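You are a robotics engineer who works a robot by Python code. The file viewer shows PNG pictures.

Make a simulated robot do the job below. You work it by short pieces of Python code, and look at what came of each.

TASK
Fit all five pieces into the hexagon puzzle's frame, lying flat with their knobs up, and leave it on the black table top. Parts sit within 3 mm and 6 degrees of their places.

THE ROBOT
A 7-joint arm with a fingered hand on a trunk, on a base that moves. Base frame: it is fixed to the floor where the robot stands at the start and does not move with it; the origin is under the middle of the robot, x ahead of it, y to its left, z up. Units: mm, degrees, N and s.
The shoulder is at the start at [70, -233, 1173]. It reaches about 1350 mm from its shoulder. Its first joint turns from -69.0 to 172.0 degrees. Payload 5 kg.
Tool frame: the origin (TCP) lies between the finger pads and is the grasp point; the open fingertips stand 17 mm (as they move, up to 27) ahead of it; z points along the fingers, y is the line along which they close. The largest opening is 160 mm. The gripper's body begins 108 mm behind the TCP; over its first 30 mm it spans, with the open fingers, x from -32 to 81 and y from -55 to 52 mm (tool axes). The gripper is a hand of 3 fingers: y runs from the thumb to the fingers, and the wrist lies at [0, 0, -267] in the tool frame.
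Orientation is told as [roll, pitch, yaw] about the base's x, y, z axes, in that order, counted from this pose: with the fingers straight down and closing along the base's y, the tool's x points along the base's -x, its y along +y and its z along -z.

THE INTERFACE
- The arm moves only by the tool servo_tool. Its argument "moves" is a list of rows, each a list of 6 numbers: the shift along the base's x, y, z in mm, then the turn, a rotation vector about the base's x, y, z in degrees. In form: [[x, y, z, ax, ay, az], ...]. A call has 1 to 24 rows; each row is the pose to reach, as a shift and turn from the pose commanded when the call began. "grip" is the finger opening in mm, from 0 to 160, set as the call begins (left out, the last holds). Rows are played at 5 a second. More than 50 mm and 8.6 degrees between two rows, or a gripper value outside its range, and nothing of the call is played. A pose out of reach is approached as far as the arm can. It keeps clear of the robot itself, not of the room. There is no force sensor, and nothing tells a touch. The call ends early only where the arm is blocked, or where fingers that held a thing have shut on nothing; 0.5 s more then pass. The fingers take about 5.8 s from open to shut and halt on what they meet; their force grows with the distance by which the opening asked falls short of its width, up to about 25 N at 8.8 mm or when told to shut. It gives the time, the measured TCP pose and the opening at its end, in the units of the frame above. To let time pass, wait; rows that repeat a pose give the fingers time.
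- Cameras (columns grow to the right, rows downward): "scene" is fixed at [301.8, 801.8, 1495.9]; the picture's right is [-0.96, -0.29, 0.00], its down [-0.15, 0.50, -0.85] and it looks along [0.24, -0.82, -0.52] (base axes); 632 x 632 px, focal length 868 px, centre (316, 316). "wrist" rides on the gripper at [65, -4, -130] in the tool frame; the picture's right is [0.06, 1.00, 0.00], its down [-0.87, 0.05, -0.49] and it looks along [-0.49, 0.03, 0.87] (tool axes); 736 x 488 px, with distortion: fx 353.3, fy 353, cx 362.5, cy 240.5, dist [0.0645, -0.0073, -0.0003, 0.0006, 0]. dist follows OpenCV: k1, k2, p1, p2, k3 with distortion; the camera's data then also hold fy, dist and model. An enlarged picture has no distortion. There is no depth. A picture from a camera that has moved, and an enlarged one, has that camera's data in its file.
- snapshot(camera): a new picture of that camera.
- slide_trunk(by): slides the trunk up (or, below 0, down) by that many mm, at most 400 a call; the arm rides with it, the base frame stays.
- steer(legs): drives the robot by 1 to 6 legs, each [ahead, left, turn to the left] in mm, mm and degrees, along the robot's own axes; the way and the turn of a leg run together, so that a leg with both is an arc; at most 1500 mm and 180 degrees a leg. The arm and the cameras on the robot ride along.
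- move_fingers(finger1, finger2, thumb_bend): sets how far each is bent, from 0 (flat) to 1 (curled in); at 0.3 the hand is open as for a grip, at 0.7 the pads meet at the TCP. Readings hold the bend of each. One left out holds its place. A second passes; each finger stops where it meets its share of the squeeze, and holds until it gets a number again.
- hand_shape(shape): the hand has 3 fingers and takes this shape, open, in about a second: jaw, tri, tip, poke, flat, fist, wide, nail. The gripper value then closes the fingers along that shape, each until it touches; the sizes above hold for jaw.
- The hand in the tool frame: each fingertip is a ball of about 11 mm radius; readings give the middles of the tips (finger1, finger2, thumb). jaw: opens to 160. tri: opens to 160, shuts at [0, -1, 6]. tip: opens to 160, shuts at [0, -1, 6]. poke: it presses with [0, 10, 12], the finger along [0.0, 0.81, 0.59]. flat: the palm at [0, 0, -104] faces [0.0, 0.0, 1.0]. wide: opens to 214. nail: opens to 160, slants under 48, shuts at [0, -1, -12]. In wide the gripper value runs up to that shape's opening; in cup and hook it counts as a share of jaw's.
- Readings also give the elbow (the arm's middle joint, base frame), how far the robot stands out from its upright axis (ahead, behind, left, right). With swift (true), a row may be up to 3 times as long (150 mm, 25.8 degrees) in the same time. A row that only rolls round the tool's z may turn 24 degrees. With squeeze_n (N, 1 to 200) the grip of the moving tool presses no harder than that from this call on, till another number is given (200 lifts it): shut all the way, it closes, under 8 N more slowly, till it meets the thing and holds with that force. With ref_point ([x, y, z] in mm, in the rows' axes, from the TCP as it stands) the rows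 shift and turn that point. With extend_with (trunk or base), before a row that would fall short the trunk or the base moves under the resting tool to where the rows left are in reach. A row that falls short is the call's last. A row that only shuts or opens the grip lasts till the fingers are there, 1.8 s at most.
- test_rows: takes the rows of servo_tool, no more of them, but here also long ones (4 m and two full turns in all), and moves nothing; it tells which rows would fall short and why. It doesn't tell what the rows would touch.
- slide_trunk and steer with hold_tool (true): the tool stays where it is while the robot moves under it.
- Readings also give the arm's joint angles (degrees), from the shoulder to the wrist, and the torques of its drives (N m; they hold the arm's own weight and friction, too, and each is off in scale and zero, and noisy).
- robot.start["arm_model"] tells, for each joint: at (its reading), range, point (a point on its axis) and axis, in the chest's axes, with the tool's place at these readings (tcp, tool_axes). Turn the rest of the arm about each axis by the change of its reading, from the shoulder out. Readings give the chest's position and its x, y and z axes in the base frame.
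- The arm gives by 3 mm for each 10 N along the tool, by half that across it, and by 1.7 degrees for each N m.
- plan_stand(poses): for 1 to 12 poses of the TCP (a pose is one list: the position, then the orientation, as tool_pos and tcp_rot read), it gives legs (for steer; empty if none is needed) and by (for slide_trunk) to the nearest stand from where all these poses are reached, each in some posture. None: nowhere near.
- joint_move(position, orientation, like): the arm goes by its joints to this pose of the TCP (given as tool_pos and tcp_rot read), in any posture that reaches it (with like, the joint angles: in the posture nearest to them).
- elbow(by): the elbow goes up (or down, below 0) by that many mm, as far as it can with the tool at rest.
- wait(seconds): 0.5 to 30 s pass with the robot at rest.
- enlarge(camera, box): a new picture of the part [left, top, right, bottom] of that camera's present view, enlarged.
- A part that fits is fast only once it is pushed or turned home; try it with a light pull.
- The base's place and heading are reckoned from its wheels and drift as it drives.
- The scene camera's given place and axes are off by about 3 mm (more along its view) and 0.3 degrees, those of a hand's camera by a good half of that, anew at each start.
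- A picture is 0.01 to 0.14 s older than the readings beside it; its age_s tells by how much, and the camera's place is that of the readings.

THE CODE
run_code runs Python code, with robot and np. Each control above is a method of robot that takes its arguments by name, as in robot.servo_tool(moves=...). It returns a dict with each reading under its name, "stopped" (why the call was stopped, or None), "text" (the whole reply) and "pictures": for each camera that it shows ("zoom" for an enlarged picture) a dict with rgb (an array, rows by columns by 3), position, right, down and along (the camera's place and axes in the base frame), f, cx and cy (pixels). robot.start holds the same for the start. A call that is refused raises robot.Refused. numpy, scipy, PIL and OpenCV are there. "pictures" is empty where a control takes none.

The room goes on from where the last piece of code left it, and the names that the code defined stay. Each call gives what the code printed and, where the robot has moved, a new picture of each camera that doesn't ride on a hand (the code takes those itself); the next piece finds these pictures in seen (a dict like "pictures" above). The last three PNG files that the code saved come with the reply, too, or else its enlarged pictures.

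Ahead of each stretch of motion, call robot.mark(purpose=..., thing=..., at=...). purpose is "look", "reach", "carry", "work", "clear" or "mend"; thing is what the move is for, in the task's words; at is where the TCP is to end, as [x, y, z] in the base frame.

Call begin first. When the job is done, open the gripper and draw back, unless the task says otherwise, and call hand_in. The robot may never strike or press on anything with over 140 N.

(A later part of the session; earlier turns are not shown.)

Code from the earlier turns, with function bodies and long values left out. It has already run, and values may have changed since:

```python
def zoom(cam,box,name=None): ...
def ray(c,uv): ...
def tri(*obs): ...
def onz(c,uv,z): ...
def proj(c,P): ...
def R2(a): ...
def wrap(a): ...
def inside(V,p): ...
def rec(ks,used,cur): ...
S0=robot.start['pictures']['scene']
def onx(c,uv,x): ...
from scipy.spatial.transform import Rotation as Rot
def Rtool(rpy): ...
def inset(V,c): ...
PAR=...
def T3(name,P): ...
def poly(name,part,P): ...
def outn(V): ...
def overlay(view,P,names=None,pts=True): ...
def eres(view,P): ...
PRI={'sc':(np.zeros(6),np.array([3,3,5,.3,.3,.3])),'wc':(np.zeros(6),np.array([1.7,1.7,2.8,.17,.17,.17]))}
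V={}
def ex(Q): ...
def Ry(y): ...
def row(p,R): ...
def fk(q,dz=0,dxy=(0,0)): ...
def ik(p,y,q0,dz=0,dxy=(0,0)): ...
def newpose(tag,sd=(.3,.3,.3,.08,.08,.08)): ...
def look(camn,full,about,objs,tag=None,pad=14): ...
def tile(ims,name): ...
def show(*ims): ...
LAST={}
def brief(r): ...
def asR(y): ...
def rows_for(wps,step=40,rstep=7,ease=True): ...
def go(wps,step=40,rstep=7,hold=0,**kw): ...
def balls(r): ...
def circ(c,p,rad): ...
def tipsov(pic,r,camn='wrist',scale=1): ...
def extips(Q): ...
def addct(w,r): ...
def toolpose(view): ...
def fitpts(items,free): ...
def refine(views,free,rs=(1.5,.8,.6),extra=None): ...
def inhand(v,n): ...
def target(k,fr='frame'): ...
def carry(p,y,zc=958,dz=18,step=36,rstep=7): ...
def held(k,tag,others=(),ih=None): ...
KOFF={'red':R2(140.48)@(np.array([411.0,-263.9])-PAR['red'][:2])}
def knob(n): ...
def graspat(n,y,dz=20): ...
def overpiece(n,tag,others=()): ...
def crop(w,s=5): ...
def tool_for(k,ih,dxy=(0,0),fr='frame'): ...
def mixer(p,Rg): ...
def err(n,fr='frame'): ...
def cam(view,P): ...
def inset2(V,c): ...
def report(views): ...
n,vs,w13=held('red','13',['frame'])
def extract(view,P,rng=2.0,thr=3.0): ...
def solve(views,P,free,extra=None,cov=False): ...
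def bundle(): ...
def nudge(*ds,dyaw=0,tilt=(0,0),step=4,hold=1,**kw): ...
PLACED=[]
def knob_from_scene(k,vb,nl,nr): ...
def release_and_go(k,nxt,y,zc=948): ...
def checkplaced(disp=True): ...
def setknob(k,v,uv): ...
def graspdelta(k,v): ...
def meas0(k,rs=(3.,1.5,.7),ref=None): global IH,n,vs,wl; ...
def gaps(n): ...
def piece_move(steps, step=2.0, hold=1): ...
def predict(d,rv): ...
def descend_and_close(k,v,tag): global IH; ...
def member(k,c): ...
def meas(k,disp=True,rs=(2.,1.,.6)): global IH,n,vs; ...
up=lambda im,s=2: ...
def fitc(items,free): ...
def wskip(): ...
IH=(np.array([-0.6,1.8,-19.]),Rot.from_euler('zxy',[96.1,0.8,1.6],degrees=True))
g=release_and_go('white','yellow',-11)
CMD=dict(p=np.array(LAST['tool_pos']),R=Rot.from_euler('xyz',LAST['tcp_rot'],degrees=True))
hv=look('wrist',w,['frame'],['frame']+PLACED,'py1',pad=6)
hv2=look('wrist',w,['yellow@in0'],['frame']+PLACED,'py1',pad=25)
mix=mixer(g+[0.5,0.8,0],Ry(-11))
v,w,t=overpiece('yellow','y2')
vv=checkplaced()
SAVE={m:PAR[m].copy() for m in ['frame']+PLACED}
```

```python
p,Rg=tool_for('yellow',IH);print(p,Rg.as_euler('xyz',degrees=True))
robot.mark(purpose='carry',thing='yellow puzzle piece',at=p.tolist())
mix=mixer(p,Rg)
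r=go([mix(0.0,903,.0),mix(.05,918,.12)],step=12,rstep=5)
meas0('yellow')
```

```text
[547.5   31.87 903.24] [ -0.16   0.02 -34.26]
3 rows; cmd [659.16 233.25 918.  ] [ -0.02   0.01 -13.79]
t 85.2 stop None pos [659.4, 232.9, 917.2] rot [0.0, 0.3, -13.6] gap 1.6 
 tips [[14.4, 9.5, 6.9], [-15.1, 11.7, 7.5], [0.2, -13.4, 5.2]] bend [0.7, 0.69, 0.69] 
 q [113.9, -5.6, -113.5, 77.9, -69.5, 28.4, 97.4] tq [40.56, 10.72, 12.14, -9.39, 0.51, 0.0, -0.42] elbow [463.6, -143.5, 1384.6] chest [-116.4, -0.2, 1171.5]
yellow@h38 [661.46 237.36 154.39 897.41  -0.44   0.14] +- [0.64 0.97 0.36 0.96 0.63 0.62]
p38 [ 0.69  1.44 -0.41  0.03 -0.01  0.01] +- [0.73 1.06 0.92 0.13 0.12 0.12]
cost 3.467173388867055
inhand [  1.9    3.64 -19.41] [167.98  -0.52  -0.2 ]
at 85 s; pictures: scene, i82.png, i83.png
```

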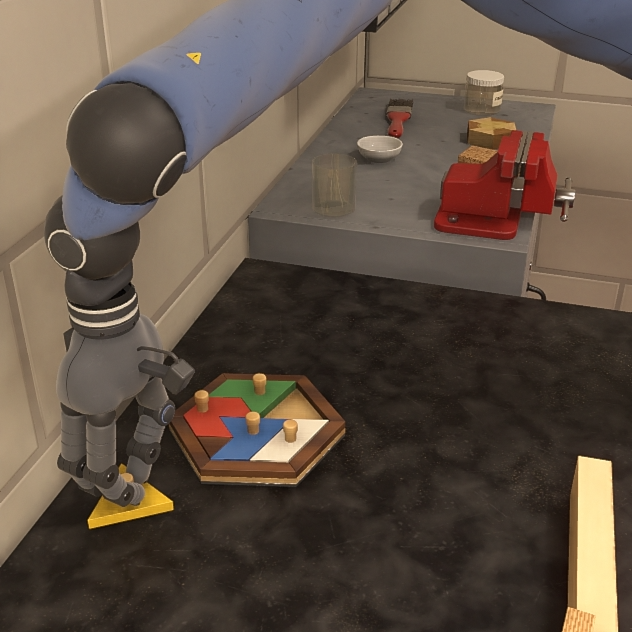

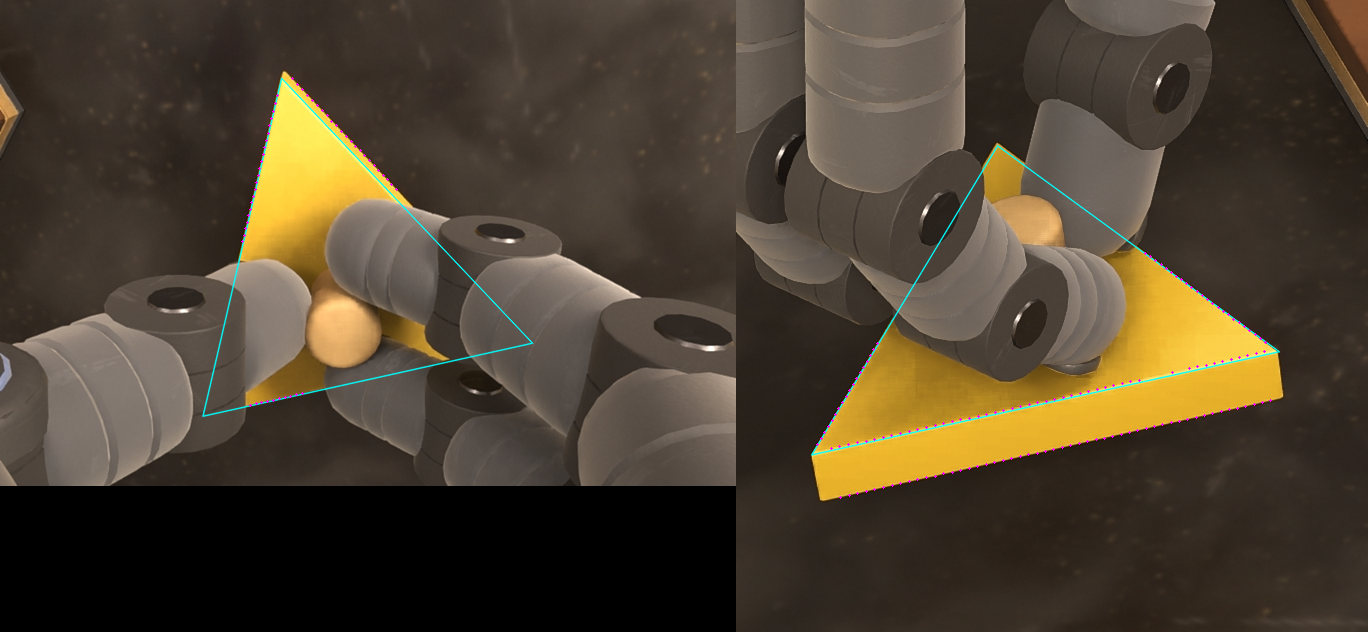

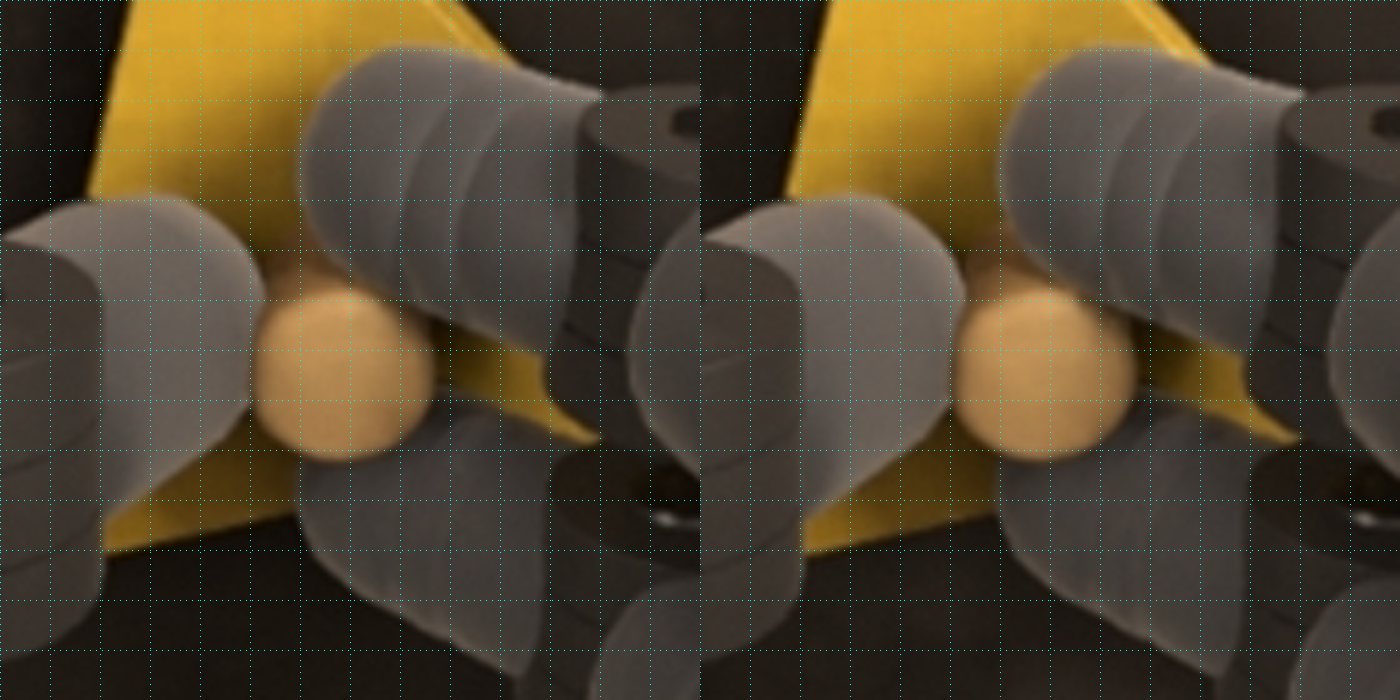

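```python
BIAS=np.array([-0.5,1.0,-0.9]);IH=(np.array([1.9,3.7,-19.4]),Rot.from_euler('zxy',[168.1,-0.1,-0.1],degrees=True))
p,Rg=tool_for('yellow',IH,dxy=(0.58,0.0));p=p-BIAS
mix=mixer(p,Rg)
r=go([mix(.25,947,.3),mix(.95,947,1),mix(1,934),mix(1,p[2]+14.3)],step=20,rstep=7,hold=2)
e=meas('yellow');predict([0,0,0],[0,0,0]);show(up(vs[0]['c']['rgb']));show(up(vs[1]['c']['rgb']))
```

```text
15 rows; cmd [548.64  30.89 918.37] [  0.1    0.1  -34.15]
t 88.5 stop None pos [547.5, 30.6, 915.8] rot [0.1, 0.4, -33.9] gap 1.6 
 tips [[14.4, 9.5, 6.9], [-15.1, 11.7, 7.5], [0.2, -13.4, 5.2]] bend [0.7, 0.69, 0.69] 
 q [117.9, 17.0, -112.7, 111.0, -67.3, 20.0, 126.4] tq [37.33, 3.84, 12.81, -6.53, 0.67, -0.1, -0.34] elbow [436.4, -363.4, 1415.9] chest [-116.9, -2.2, 1173.1]
yellow@h39 [551.01  33.46 134.1  897.55  -1.15   0.07] +- [0.12 0.16 0.22 0.17 0.39 0.26]
p39 [-0.53  1.59  0.44 -0.19 -0.1  -0.16] +- [0.3  0.32 0.22 0.08 0.1  0.08]
frame [586.19  68.46  14.18] +- [0.08 0.08 0.1 ]
red@in [ 651.7    70.35 -105.98] +- [0.06 0.06 0.06]
green@in [597.5   21.89  74.26] +- [0.06 0.09 0.08]
blue@in [ 581.04   90.85 -165.91] +- [0.12 0.05 0.07]
white@in [534.52  92.3   74.1 ] +- [0.09 0.11 0.07]
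cost 78.51631203145082
inhand [  1.87   3.74 -19.83] [168.04  -1.03  -0.79]
tool-cmd [-1.22  0.46 -0.98]
ERR red@in [ 0.48 -0.29 -0.16]
ERR green@in [ 0.44 -0.02  0.08]
ERR blue@in [ 0.56  0.79 -0.09]
ERR white@in [-0.08  0.8  -0.07]
ERR yellow@h39 xyz [-0.58 -0.22 13.78] yaw -0.08 tilt [-1.15  0.07]
ERR yellow@pred xyz [-0.58 -0.22 13.78] yaw -0.08 tilt [-1.15  0.07]
  edge 0 dir -136 wall [0.13 0.24]
  edge 1 dir 104 blue@in [2.04 2.04]
  edge 1 dir 104 white@in [2.13 2.14]
  edge 2 dir -16 green@in [1.82 2.05]
  corner gaps [0.13, 0.24, 1.82]
  corner heights [14.68 13.56 13.07]
at 89 s; pictures: scene, i84.png, i85.png, i86.png
```

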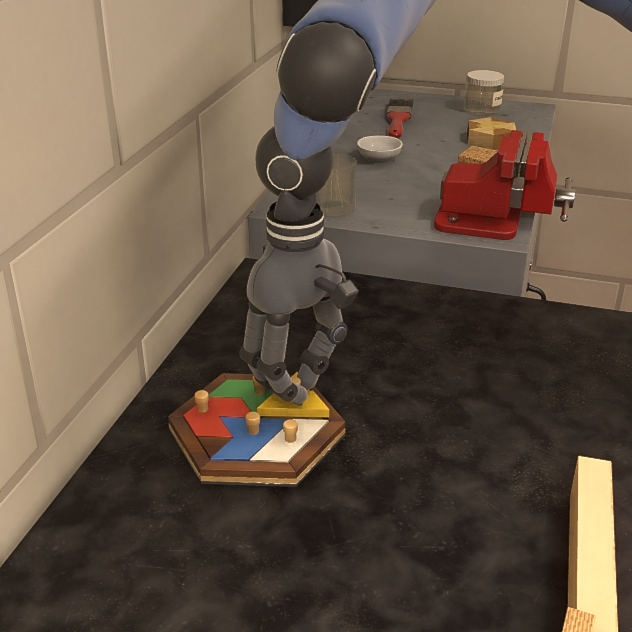

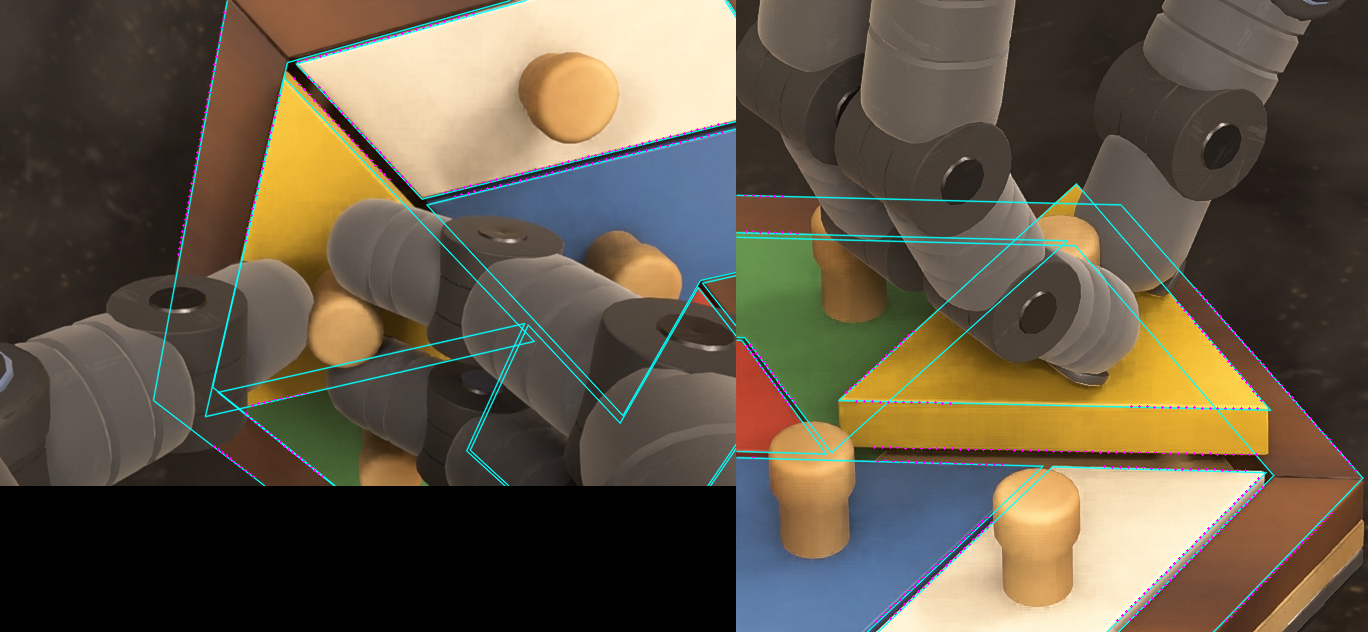

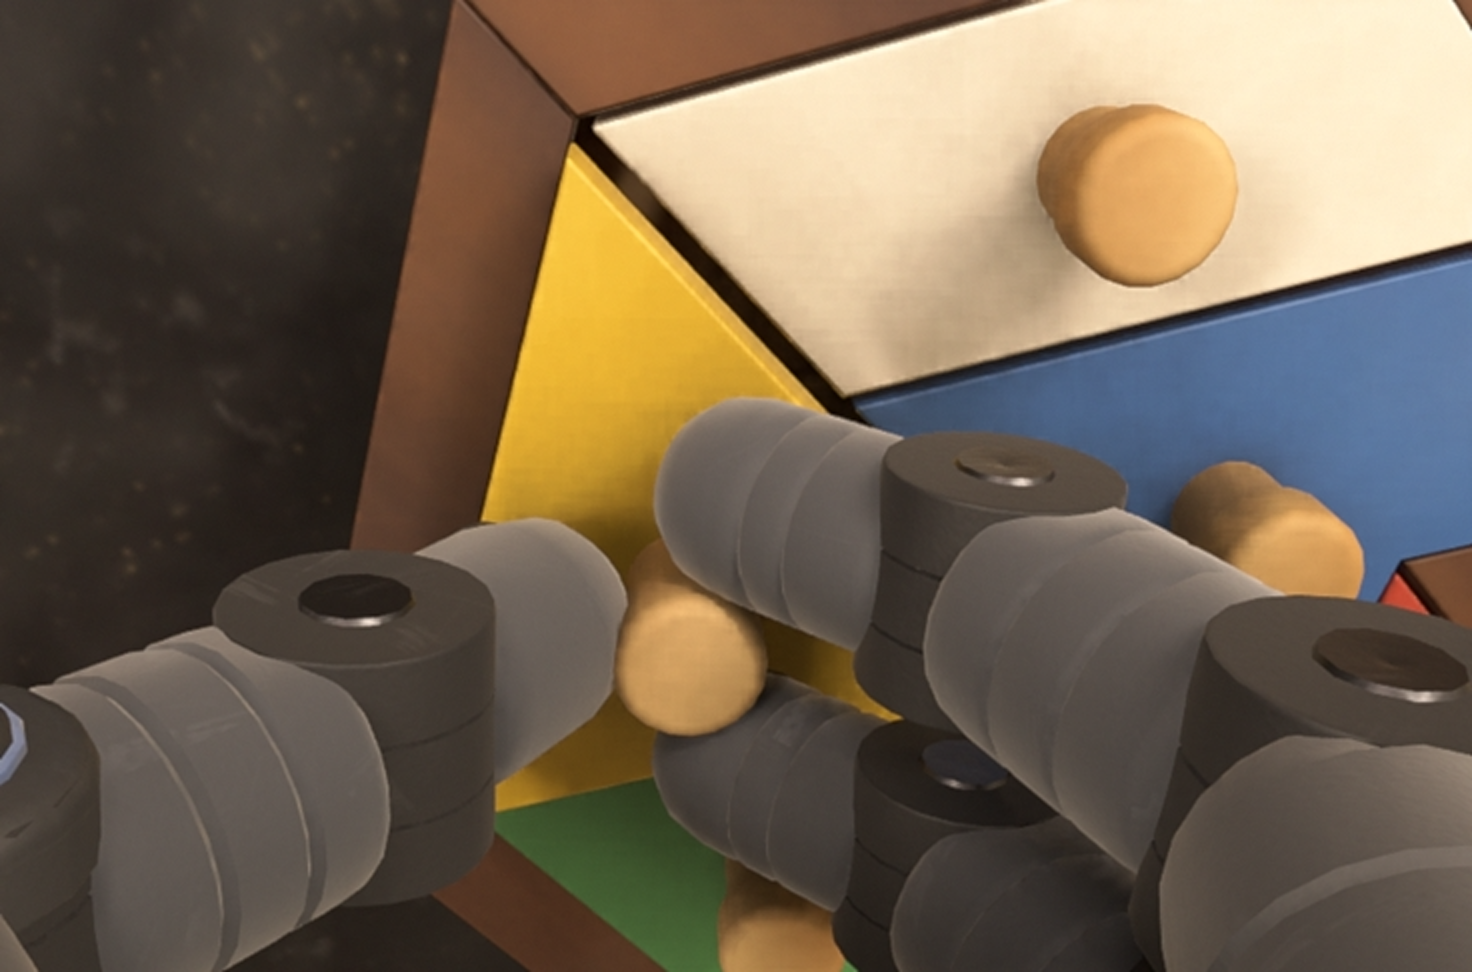

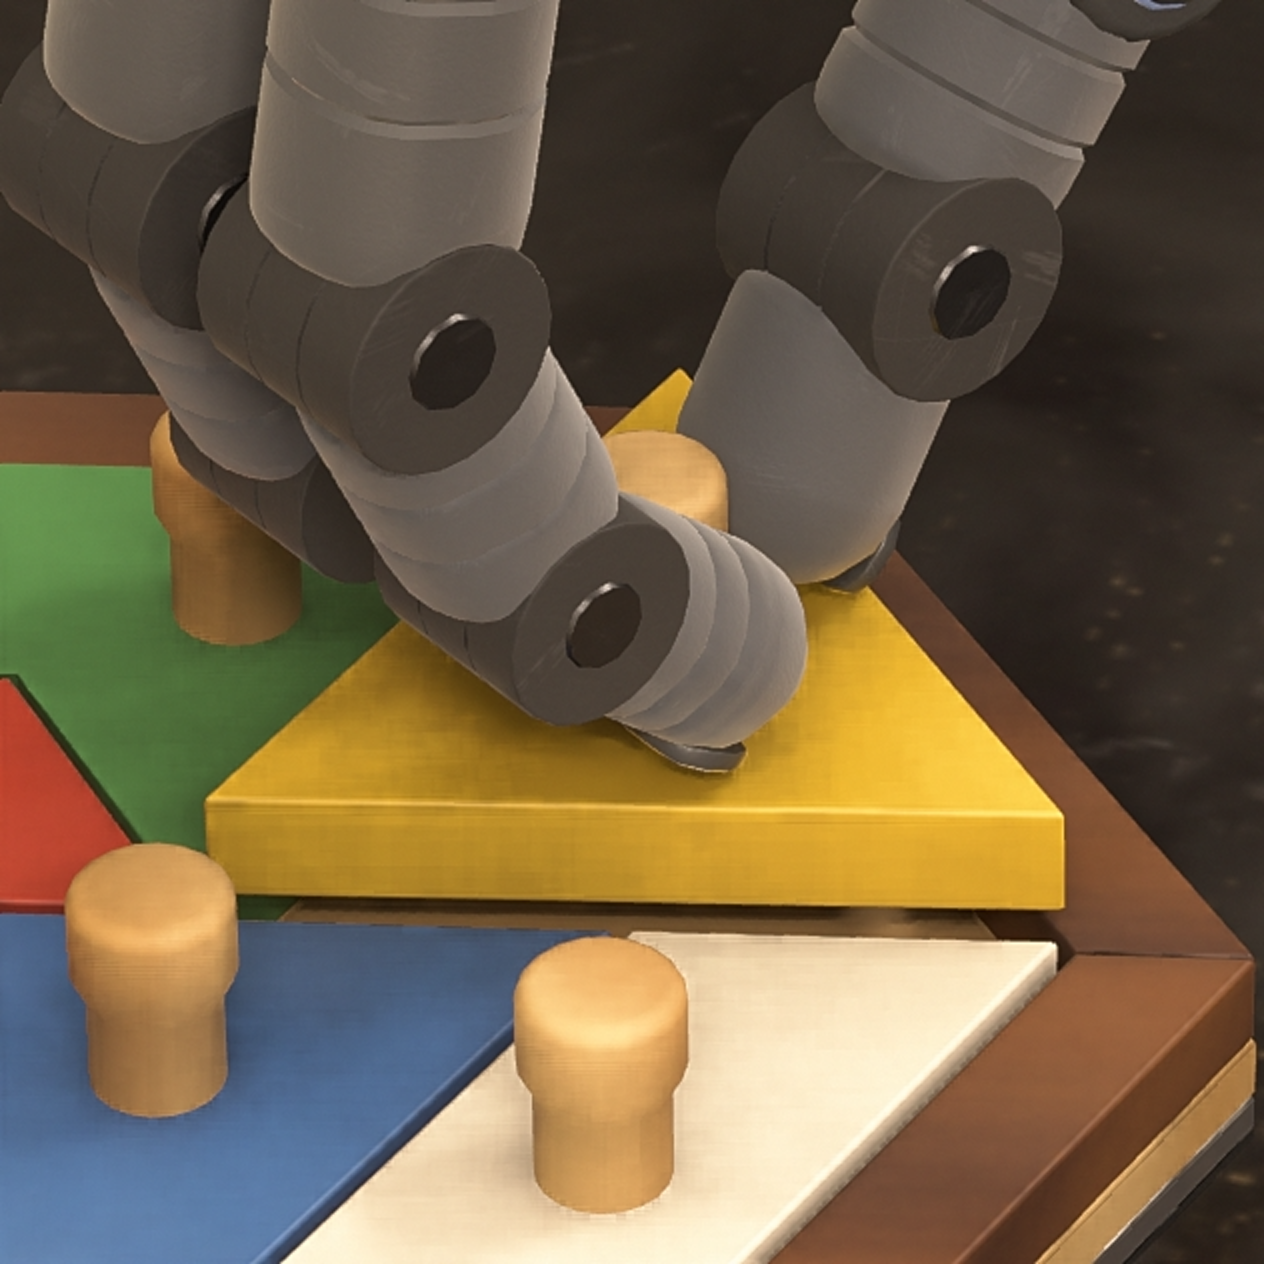

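```python
PAR.update({k:v.copy() for k,v in SAVE.items()})
nudge((0.65,0.5,-1.0),(0.65,0.5,-4.0),step=2.)
e=meas('yellow');predict([0,0,0],[0,0,0])
```

```text
4 rows; cmd [549.29  31.39 914.37] [  0.1    0.1  -34.15]
t 89.5 stop None pos [548.9, 30.8, 914.6] rot [0.1, 0.4, -33.9] gap 1.6 
 tips [[14.4, 9.5, 6.9], [-15.1, 11.7, 7.5], [0.2, -13.4, 5.2]] bend [0.7, 0.69, 0.69] 
 q [117.7, 16.9, -112.8, 110.9, -67.2, 19.7, 126.5] tq [38.13, 3.65, 11.54, -5.41, 0.65, -0.21, -0.31] elbow [439.4, -364.0, 1414.4] chest [-116.9, -2.1, 1173.1]
yellow@h40 [551.41  34.06 134.12 894.07  -0.55   0.05] +- [0.12 0.15 0.21 0.16 0.38 0.28]
p40 [-0.6   1.77  0.3  -0.16 -0.18 -0.11] +- [0.3  0.3  0.22 0.08 0.1  0.07]
frame [586.18  68.44  14.15] +- [0.08 0.08 0.1 ]
red@in [ 651.7    70.34 -105.98] +- [0.06 0.06 0.06]
green@in [597.5   21.9   74.25] +- [0.06 0.09 0.09]
blue@in [ 581.05   90.84 -165.92] +- [0.12 0.05 0.06]
white@in [534.49  92.25  74.1 ] +- [0.09 0.09 0.07]
cost 79.52359749562214
inhand [  1.91   3.7  -19.72] [168.09  -0.54  -0.46]
tool-cmd [-1.48  0.62 -0.57]
ERR red@in [ 0.47 -0.24 -0.12]
ERR green@in [0.47 0.01 0.1 ]
ERR blue@in [ 0.56  0.8  -0.06]
ERR white@in [-0.11  0.73 -0.05]
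ERR yellow@h40 xyz [-0.16  0.39 10.3 ] yaw -0.03 tilt [-0.55  0.05]
ERR yellow@pred xyz [-0.16  0.39 10.3 ] yaw -0.03 tilt [-0.55  0.05]
  edge 0 dir -136 wall [0.97 1.01]
  edge 1 dir 104 blue@in [1.44 1.41]
  edge 1 dir 104 white@in [1.5  1.49]
  edge 2 dir -16 green@in [1.65 1.83]
  corner gaps [0.97, 1.01, 1.41]
  corner heights [10.73 10.21  9.95]
at 90 s; pictures: scene, i87.png
```

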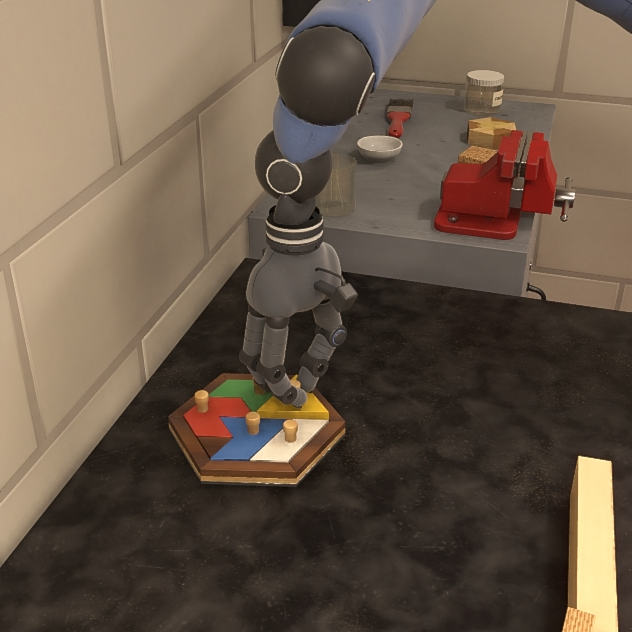

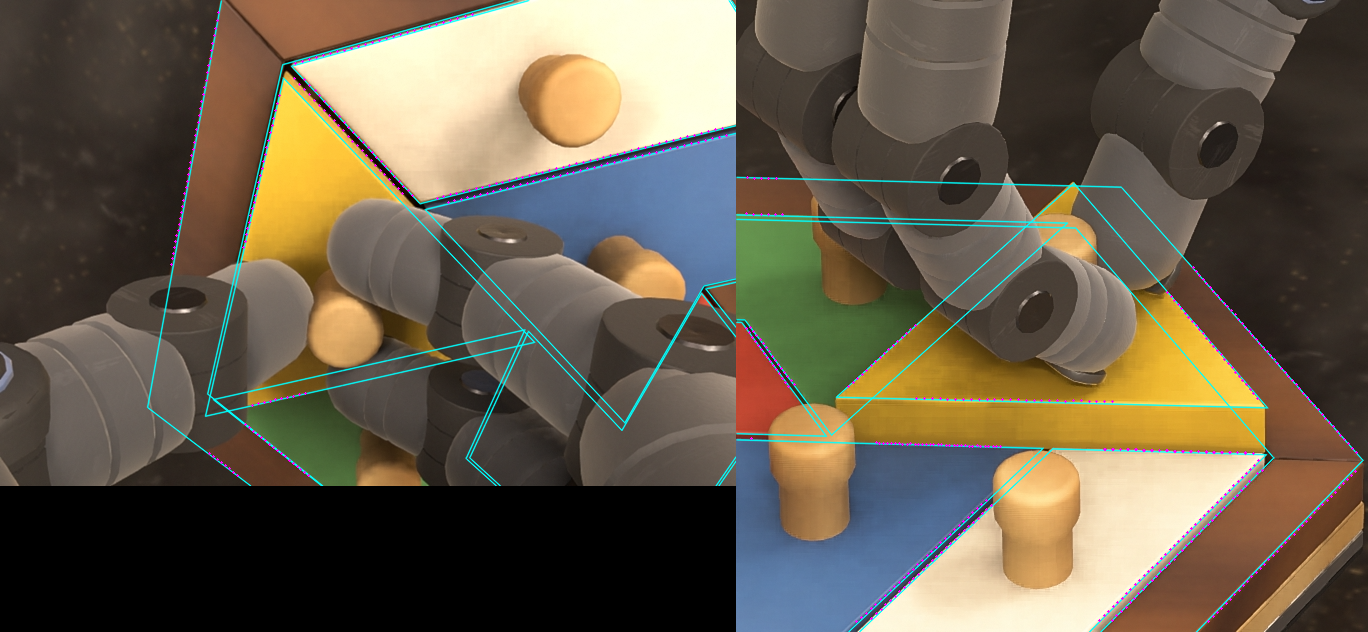

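```python
PAR.update({k:v.copy() for k,v in SAVE.items()})
nudge((0.25,0.1,-2.0),(0.25,0.1,-10.3),step=2.5)
e=meas('yellow',disp=False);predict([0,0,0],[0,0,0]);show(vs[0]['c']['rgb'],vs[1]['c']['rgb'])
```

```text
6 rows; cmd [549.54  31.49 904.07] [  0.1    0.1  -34.15]
t 90.8 stop None pos [549.8, 30.2, 904.1] rot [0.1, 0.4, -33.9] gap 1.5 
 tips [[14.4, 9.5, 6.9], [-15.0, 11.3, 6.9], [0.2, -13.4, 5.2]] bend [0.7, 0.69, 0.69] 
 q [116.9, 16.9, -113.1, 110.9, -67.0, 18.8, 126.3] tq [36.64, 2.76, 13.13, -6.56, 0.57, -0.03, -0.45] elbow [442.0, -362.2, 1409.2] chest [-116.9, -2.1, 1173.1]
yellow@h41 [553.56  31.79 133.35 882.55  -0.18   1.45] +- [0.13 0.15 0.23 0.16 0.41 0.33]
p41 [ 0.11  1.5   0.84 -0.1  -0.04 -0.04] +- [0.26 0.29 0.2  0.07 0.09 0.07]
frame [586.19  68.47  14.19] +- [0.08 0.08 0.11]
red@in [ 651.7    70.35 -105.98] +- [0.06 0.06 0.06]
green@in [597.47  21.89  74.23] +- [0.07 0.1  0.11]
blue@in [ 581.11   90.85 -165.91] +- [0.12 0.05 0.07]
white@in [534.54  92.27  74.11] +- [0.09 0.1  0.06]
cost 83.9224322621049
inhand [  3.62   3.11 -21.33] [167.29  -0.94   0.79]
tool-cmd [-0.62 -0.32 -0.16]
ERR red@in [ 0.47 -0.32 -0.17]
ERR green@in [ 0.4  -0.04  0.04]
ERR blue@in [ 0.62  0.78 -0.1 ]
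ERR white@in [-0.05  0.77 -0.08]
ERR yellow@h41 xyz [ 1.95 -1.89 -1.22] yaw -0.84 tilt [-0.18  1.45]
ERR yellow@pred xyz [ 1.95 -1.89 -1.22] yaw -0.84 tilt [-0.18  1.45]
  edge 0 dir -137 wall [0.19 1.4 ]
  edge 1 dir 103 blue@in [4.01 4.55]
  edge 1 dir 103 white@in [3.54 4.07]
  edge 2 dir -17 green@in [-1.3  -0.07]
  corner gaps [-0.83, 1.4, -0.92]
  corner heights [-1.34 -0.1  -2.19]
at 91 s; pictures: scene, i88.png
```

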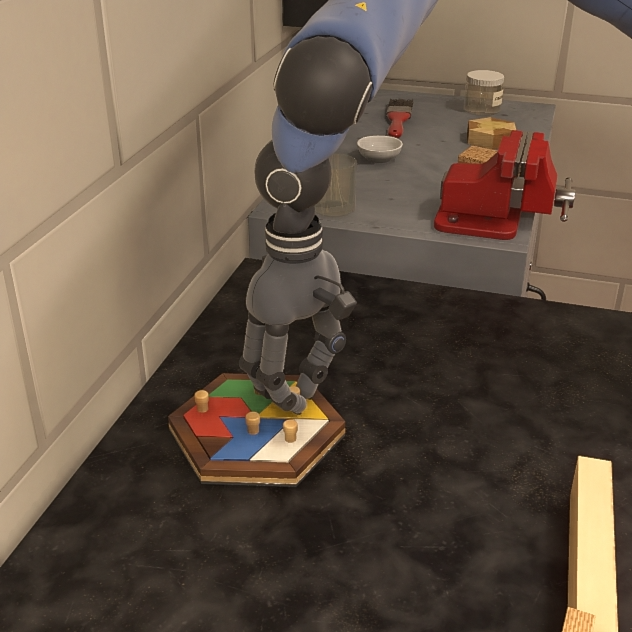

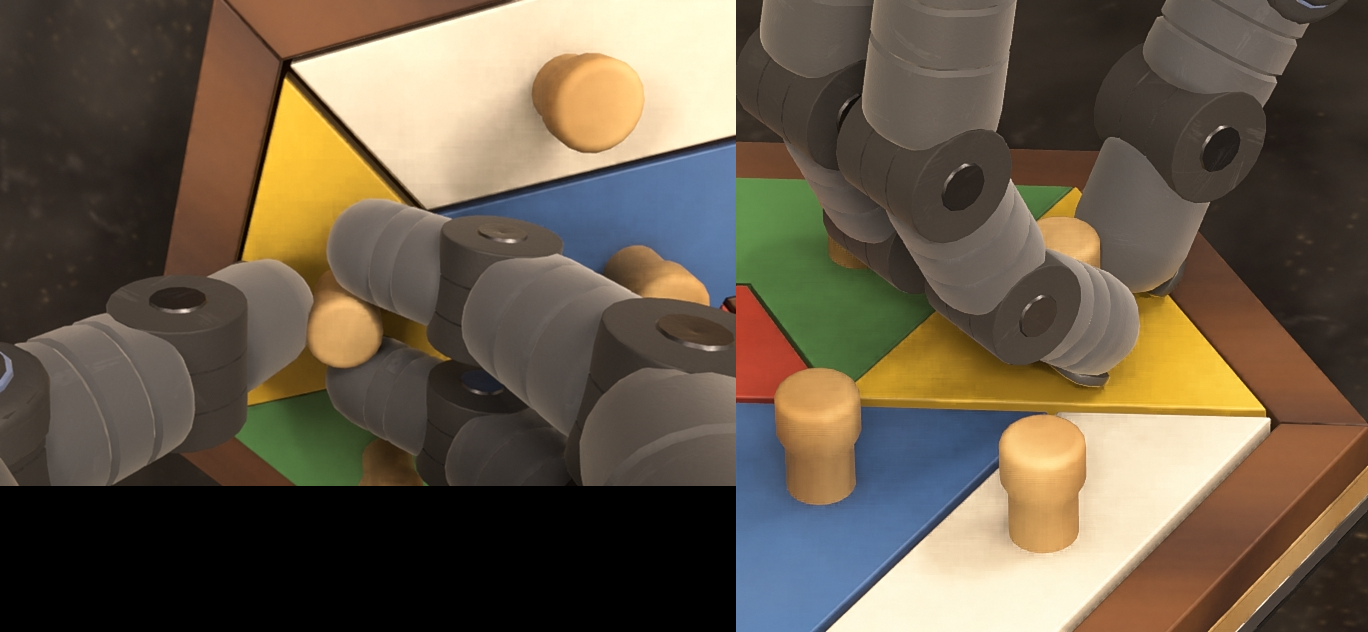

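```python
PAR.update({k:v.copy() for k,v in SAVE.items()})
a=CMD['p'].copy();end=np.array([510,20,1020.])
robot.mark(purpose='clear',thing='yellow puzzle piece',at=end.tolist())
brief(robot.servo_tool(moves=[[0]*6],grip=20))
r=go([(a+[0,0,36],CMD['R'])],step=18,grip=24)
if r['stopped']: CMD=dict(p=np.array(LAST['tool_pos']),R=Rot.from_euler('xyz',LAST['tcp_rot'],degrees=True))
r=go([(end,CMD['R'])],step=14,grip=75)
wf=robot.snapshot(camera='wrist')['pictures']['wrist'];newpose('pf',(.9,.9,.9,.2,.2,.2))
PAR['yellow@in']=np.r_[target('yellow')[0][:2]+[0.8,-0.6],target('yellow')[1]];PLACED.append('yellow@in')
fv=look('wrist',wf,['frame'],['frame']+PLACED,'pf',pad=6);fv['balls']=balls(LAST)
fs=look('scene',S0,['frame'],['frame']+PLACED,pad=4)
show(up(fv['c']['rgb']));show(up(fs['c']['rgb']))
```

```text
t 92.0 stop None pos [549.9, 30.2, 903.9] rot [0.1, 0.4, -33.9] gap 19.0 
 tips [[14.6, 21.3, 7.6], [-15.4, 20.7, 7.2], [0.2, -22.2, 5.7]] bend [0.65, 0.65, 0.65] 
 q [116.9, 16.9, -113.1, 110.9, -67.0, 18.8, 126.3] tq [36.89, 3.01, 11.73, -5.72, 0.68, 0.01, -0.49] elbow [442.0, -362.2, 1409.2] chest [-116.8, -2.1, 1173.1]
2 rows; cmd [549.54  31.49 940.07] [  0.1    0.1  -34.15]
t 92.9 stop None pos [550.3, 30.7, 938.5] rot [0.1, 0.4, -33.9] gap 22.5 
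 tips [[15.1, 23.5, 6.8], [-15.1, 22.7, 7.3], [0.1, -24.4, 5.1]] bend [0.64, 0.64, 0.64] 
 q [119.5, 17.1, -112.0, 110.6, -68.0, 21.9, 126.0] tq [36.8, 5.34, 13.29, -7.93, 0.58, 0.1, -0.27] elbow [426.2, -365.3, 1431.0] chest [-117.0, -2.2, 1171.9]
7 rows; cmd [ 510.   20. 1020.] [  0.1    0.1  -34.15]
t 94.9 stop None pos [509.1, 19.5, 1019.3] rot [0.0, 0.1, -34.3] gap 74.3 
 tips [[14.6, 47.7, 7.8], [-14.7, 48.1, 7.1], [0.2, -49.5, 5.0]] bend [0.51, 0.51, 0.51] 
 q [125.3, 19.6, -107.6, 114.9, -71.4, 27.7, 128.9] tq [34.15, 2.57, 11.89, -8.48, 0.55, 0.01, -0.49] elbow [395.2, -390.5, 1474.0] chest [-117.1, -2.4, 1172.2]
at 95 s; pictures: scene, i89.png, i90.png
```

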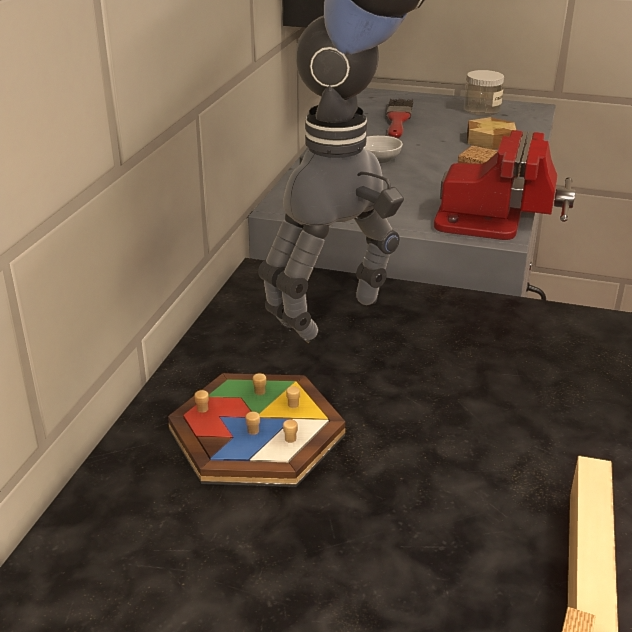

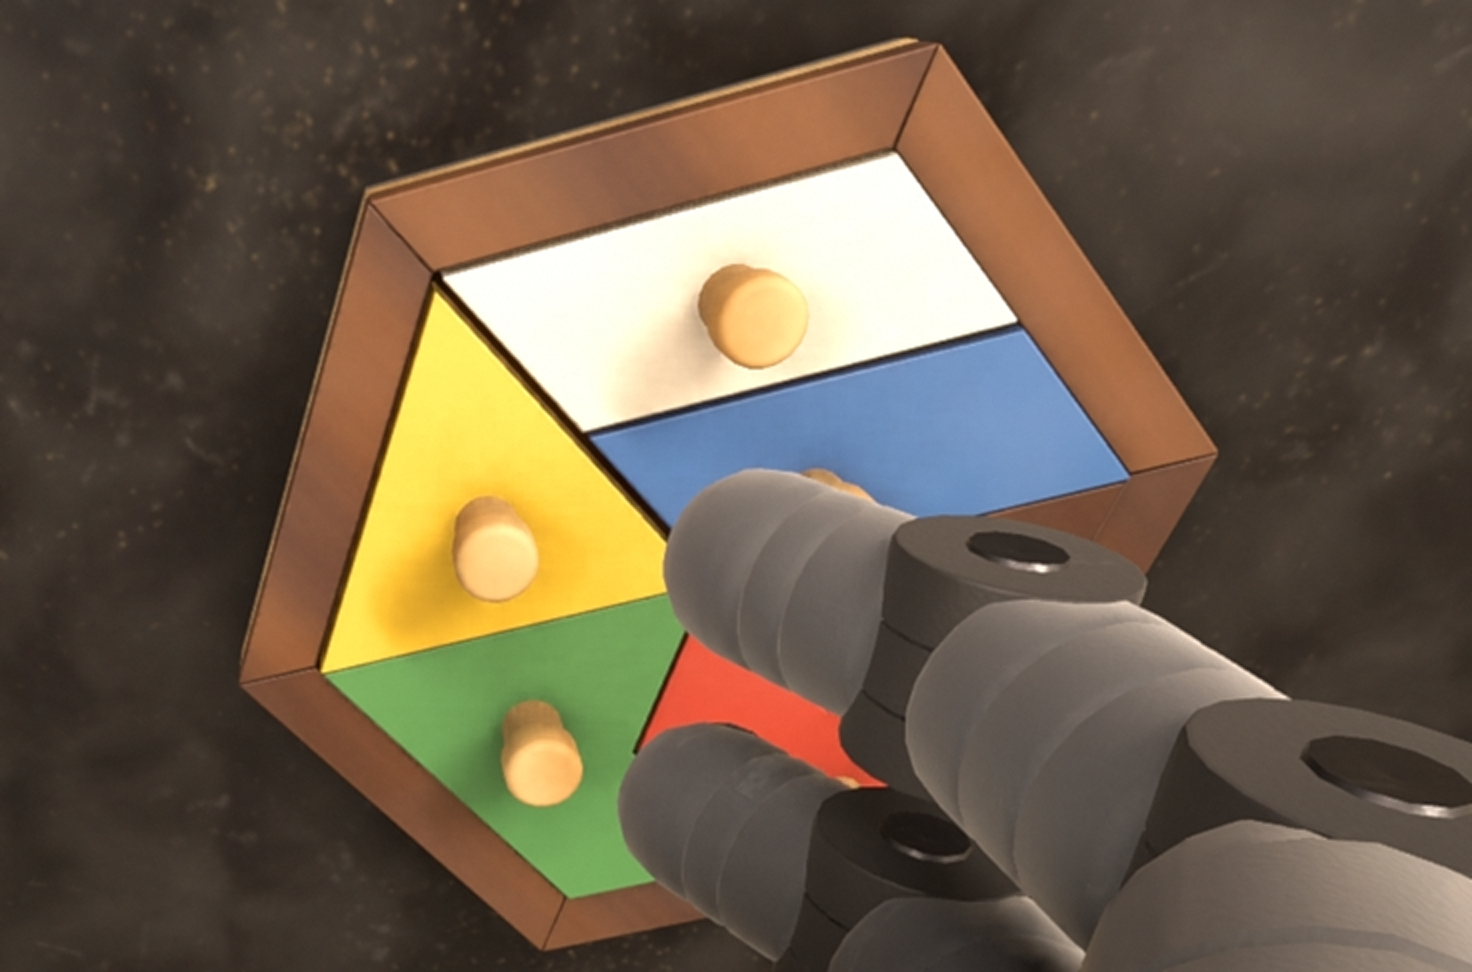

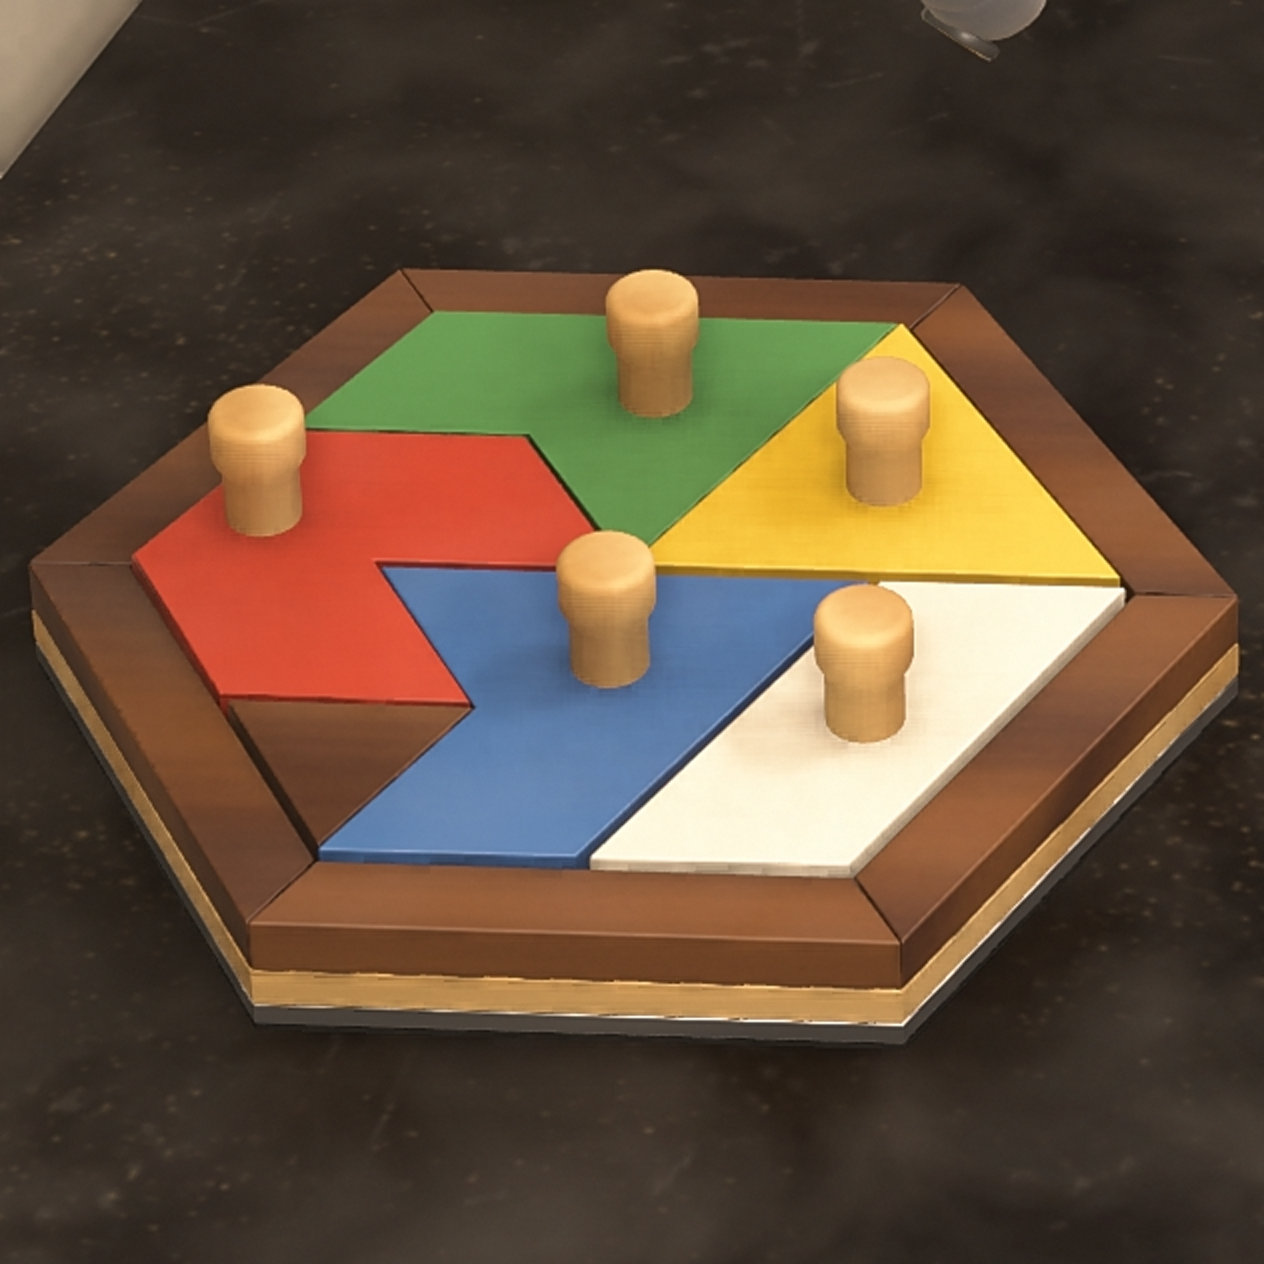

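```python
PAR['yellow@f']=np.r_[PAR['yellow@in'],target('yellow')[0][2],0,0];PAR['white@f']=np.r_[PAR['white@in'],target('white')[0][2],0,0]
PRI.pop('frame',None)
fitc([(fv,'yellow@f','top',{0:(320,673),1:(433,284)}),(fs,'yellow@f','top',{0:(901,323),1:(1119,577)}),
      (fv,'white@f','top',{0:(440,273),1:(895,151),2:(1019,322),3:(583,433)}),(fs,'white@f','top',{0:(1124,588),1:(851,863),2:(589,857)}),
      (fv,'frame','out',{4:(240,684),3:(368,201),2:(938,44),1:(1218,453),5:(544,949)}),
      (fs,'frame','out',{5:(402,268),4:(961,284),3:(1238,598),2:(901,944),1:(249,925),0:(29,564)})],['yellow@f','white@f','pf','frame'])
err('yellow@f');err('white@f')
PAR['yellow@in']=PAR['yellow@f'][:3].copy()
refine([fs,fv],['pf','frame']+PLACED,rs=(.4,.3))
for m in PLACED:
    e=err(m);print('   distance %.2f mm'%np.linalg.norm(e[:2]))
d=np.abs(seen['scene']['rgb'].astype(int)-S0['rgb']).max(2)
show(overlay(fs,PAR,pts=False),np.dstack([np.clip(d*3,0,255).astype(np.uint8)]*3))
```

```text
yellow@f [552.35  33.49 134.32 884.06   0.03   0.2 ] +- [ 0.59  0.67  0.48 18.95 32.33 33.11]
white@f [534.49  92.22  74.49 884.09   0.42  -0.32] +- [0.26 0.35 0.33 0.42 0.7  1.07]
pf [-0.05  1.69  0.84  0.07  0.02  0.09] +- [0.64 1.08 0.72 0.2  0.14 0.15]
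frame [585.81  68.93  14.08] +- [0.18 0.24 0.11]
[ 0.12 -0.01  0.53  2.18  0.1  -0.01  1.96  0.2   0.27  2.61  0.45  0.57 -0.12 -1.32 -0.42 -0.52  0.38 -0.02 -0.52  0.47  0.35 -0.47 -0.83  0.12
  0.23 -0.09  0.48 -1.39 -0.25 -0.93 -1.28  0.68 -1.54  0.51  0.35 -0.13  0.07 -0.36  0.34 -0.1  -0.86 -0.41 -0.58 -0.26]
ERR yellow@f xyz [ 1.2  -0.72  0.29] yaw 0.25 tilt [0.03 0.2 ]
ERR white@f xyz [0.23 0.15 0.32] yaw 0.41 tilt [ 0.42 -0.32]
pf [ 0.87  1.92  0.88 -0.    0.16  0.1 ] +- [0.5  0.59 0.34 0.12 0.11 0.06]
frame [585.91  68.7   14.09] +- [0.05 0.05 0.07]
red@in [ 651.69   70.33 -105.97] +- [0.05 0.05 0.05]
green@in [597.51  22.06  74.27] +- [0.05 0.09 0.06]
blue@in [ 581.28   90.85 -165.94] +- [0.05 0.05 0.05]
white@in [534.74  92.16  74.15] +- [0.06 0.05 0.06]
yellow@in [552.74  32.74 134.06] +- [0.07 0.1  0.17]
cost 44.43893629597722
ERR red@in [ 0.74 -0.45 -0.07]
   distance 0.86 mm
ERR green@in [ 0.79 -0.07  0.18]
   distance 0.80 mm
ERR blue@in [ 1.05  0.54 -0.03]
   distance 1.18 mm
ERR white@in [0.38 0.34 0.05]
   distance 0.51 mm
ERR yellow@in [ 1.48 -1.23 -0.03]
   distance 1.92 mm
at 95 s; pictures: i91.png
```

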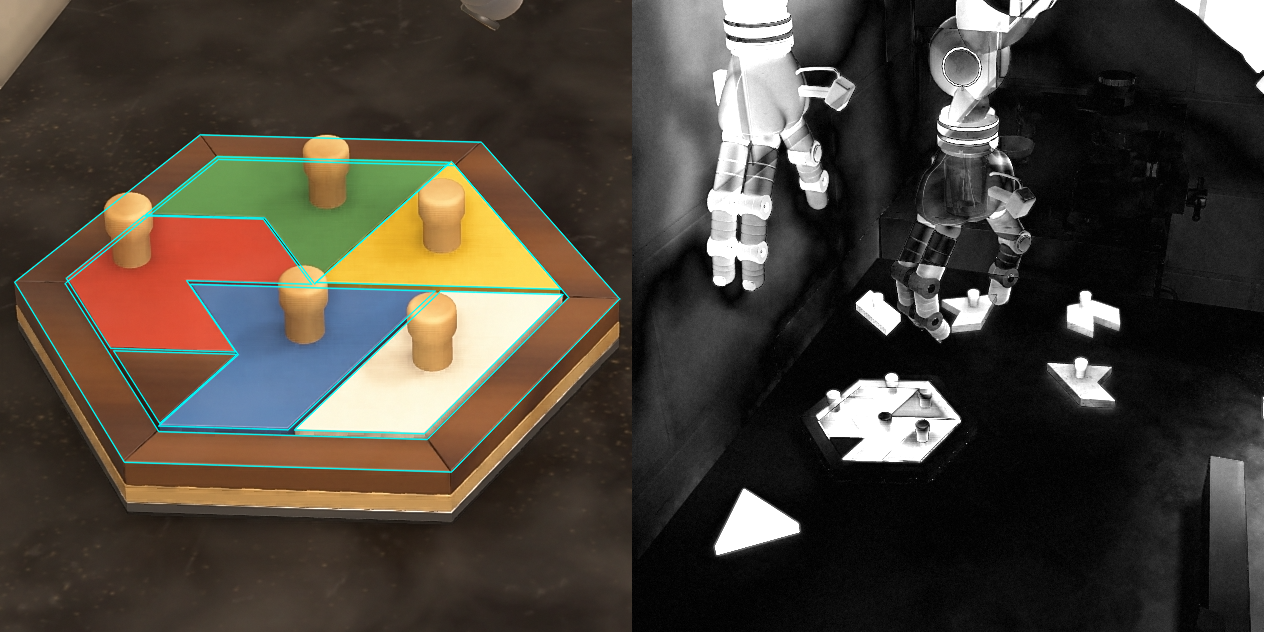

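Request:
hand_in()

```text
Handed in.
```

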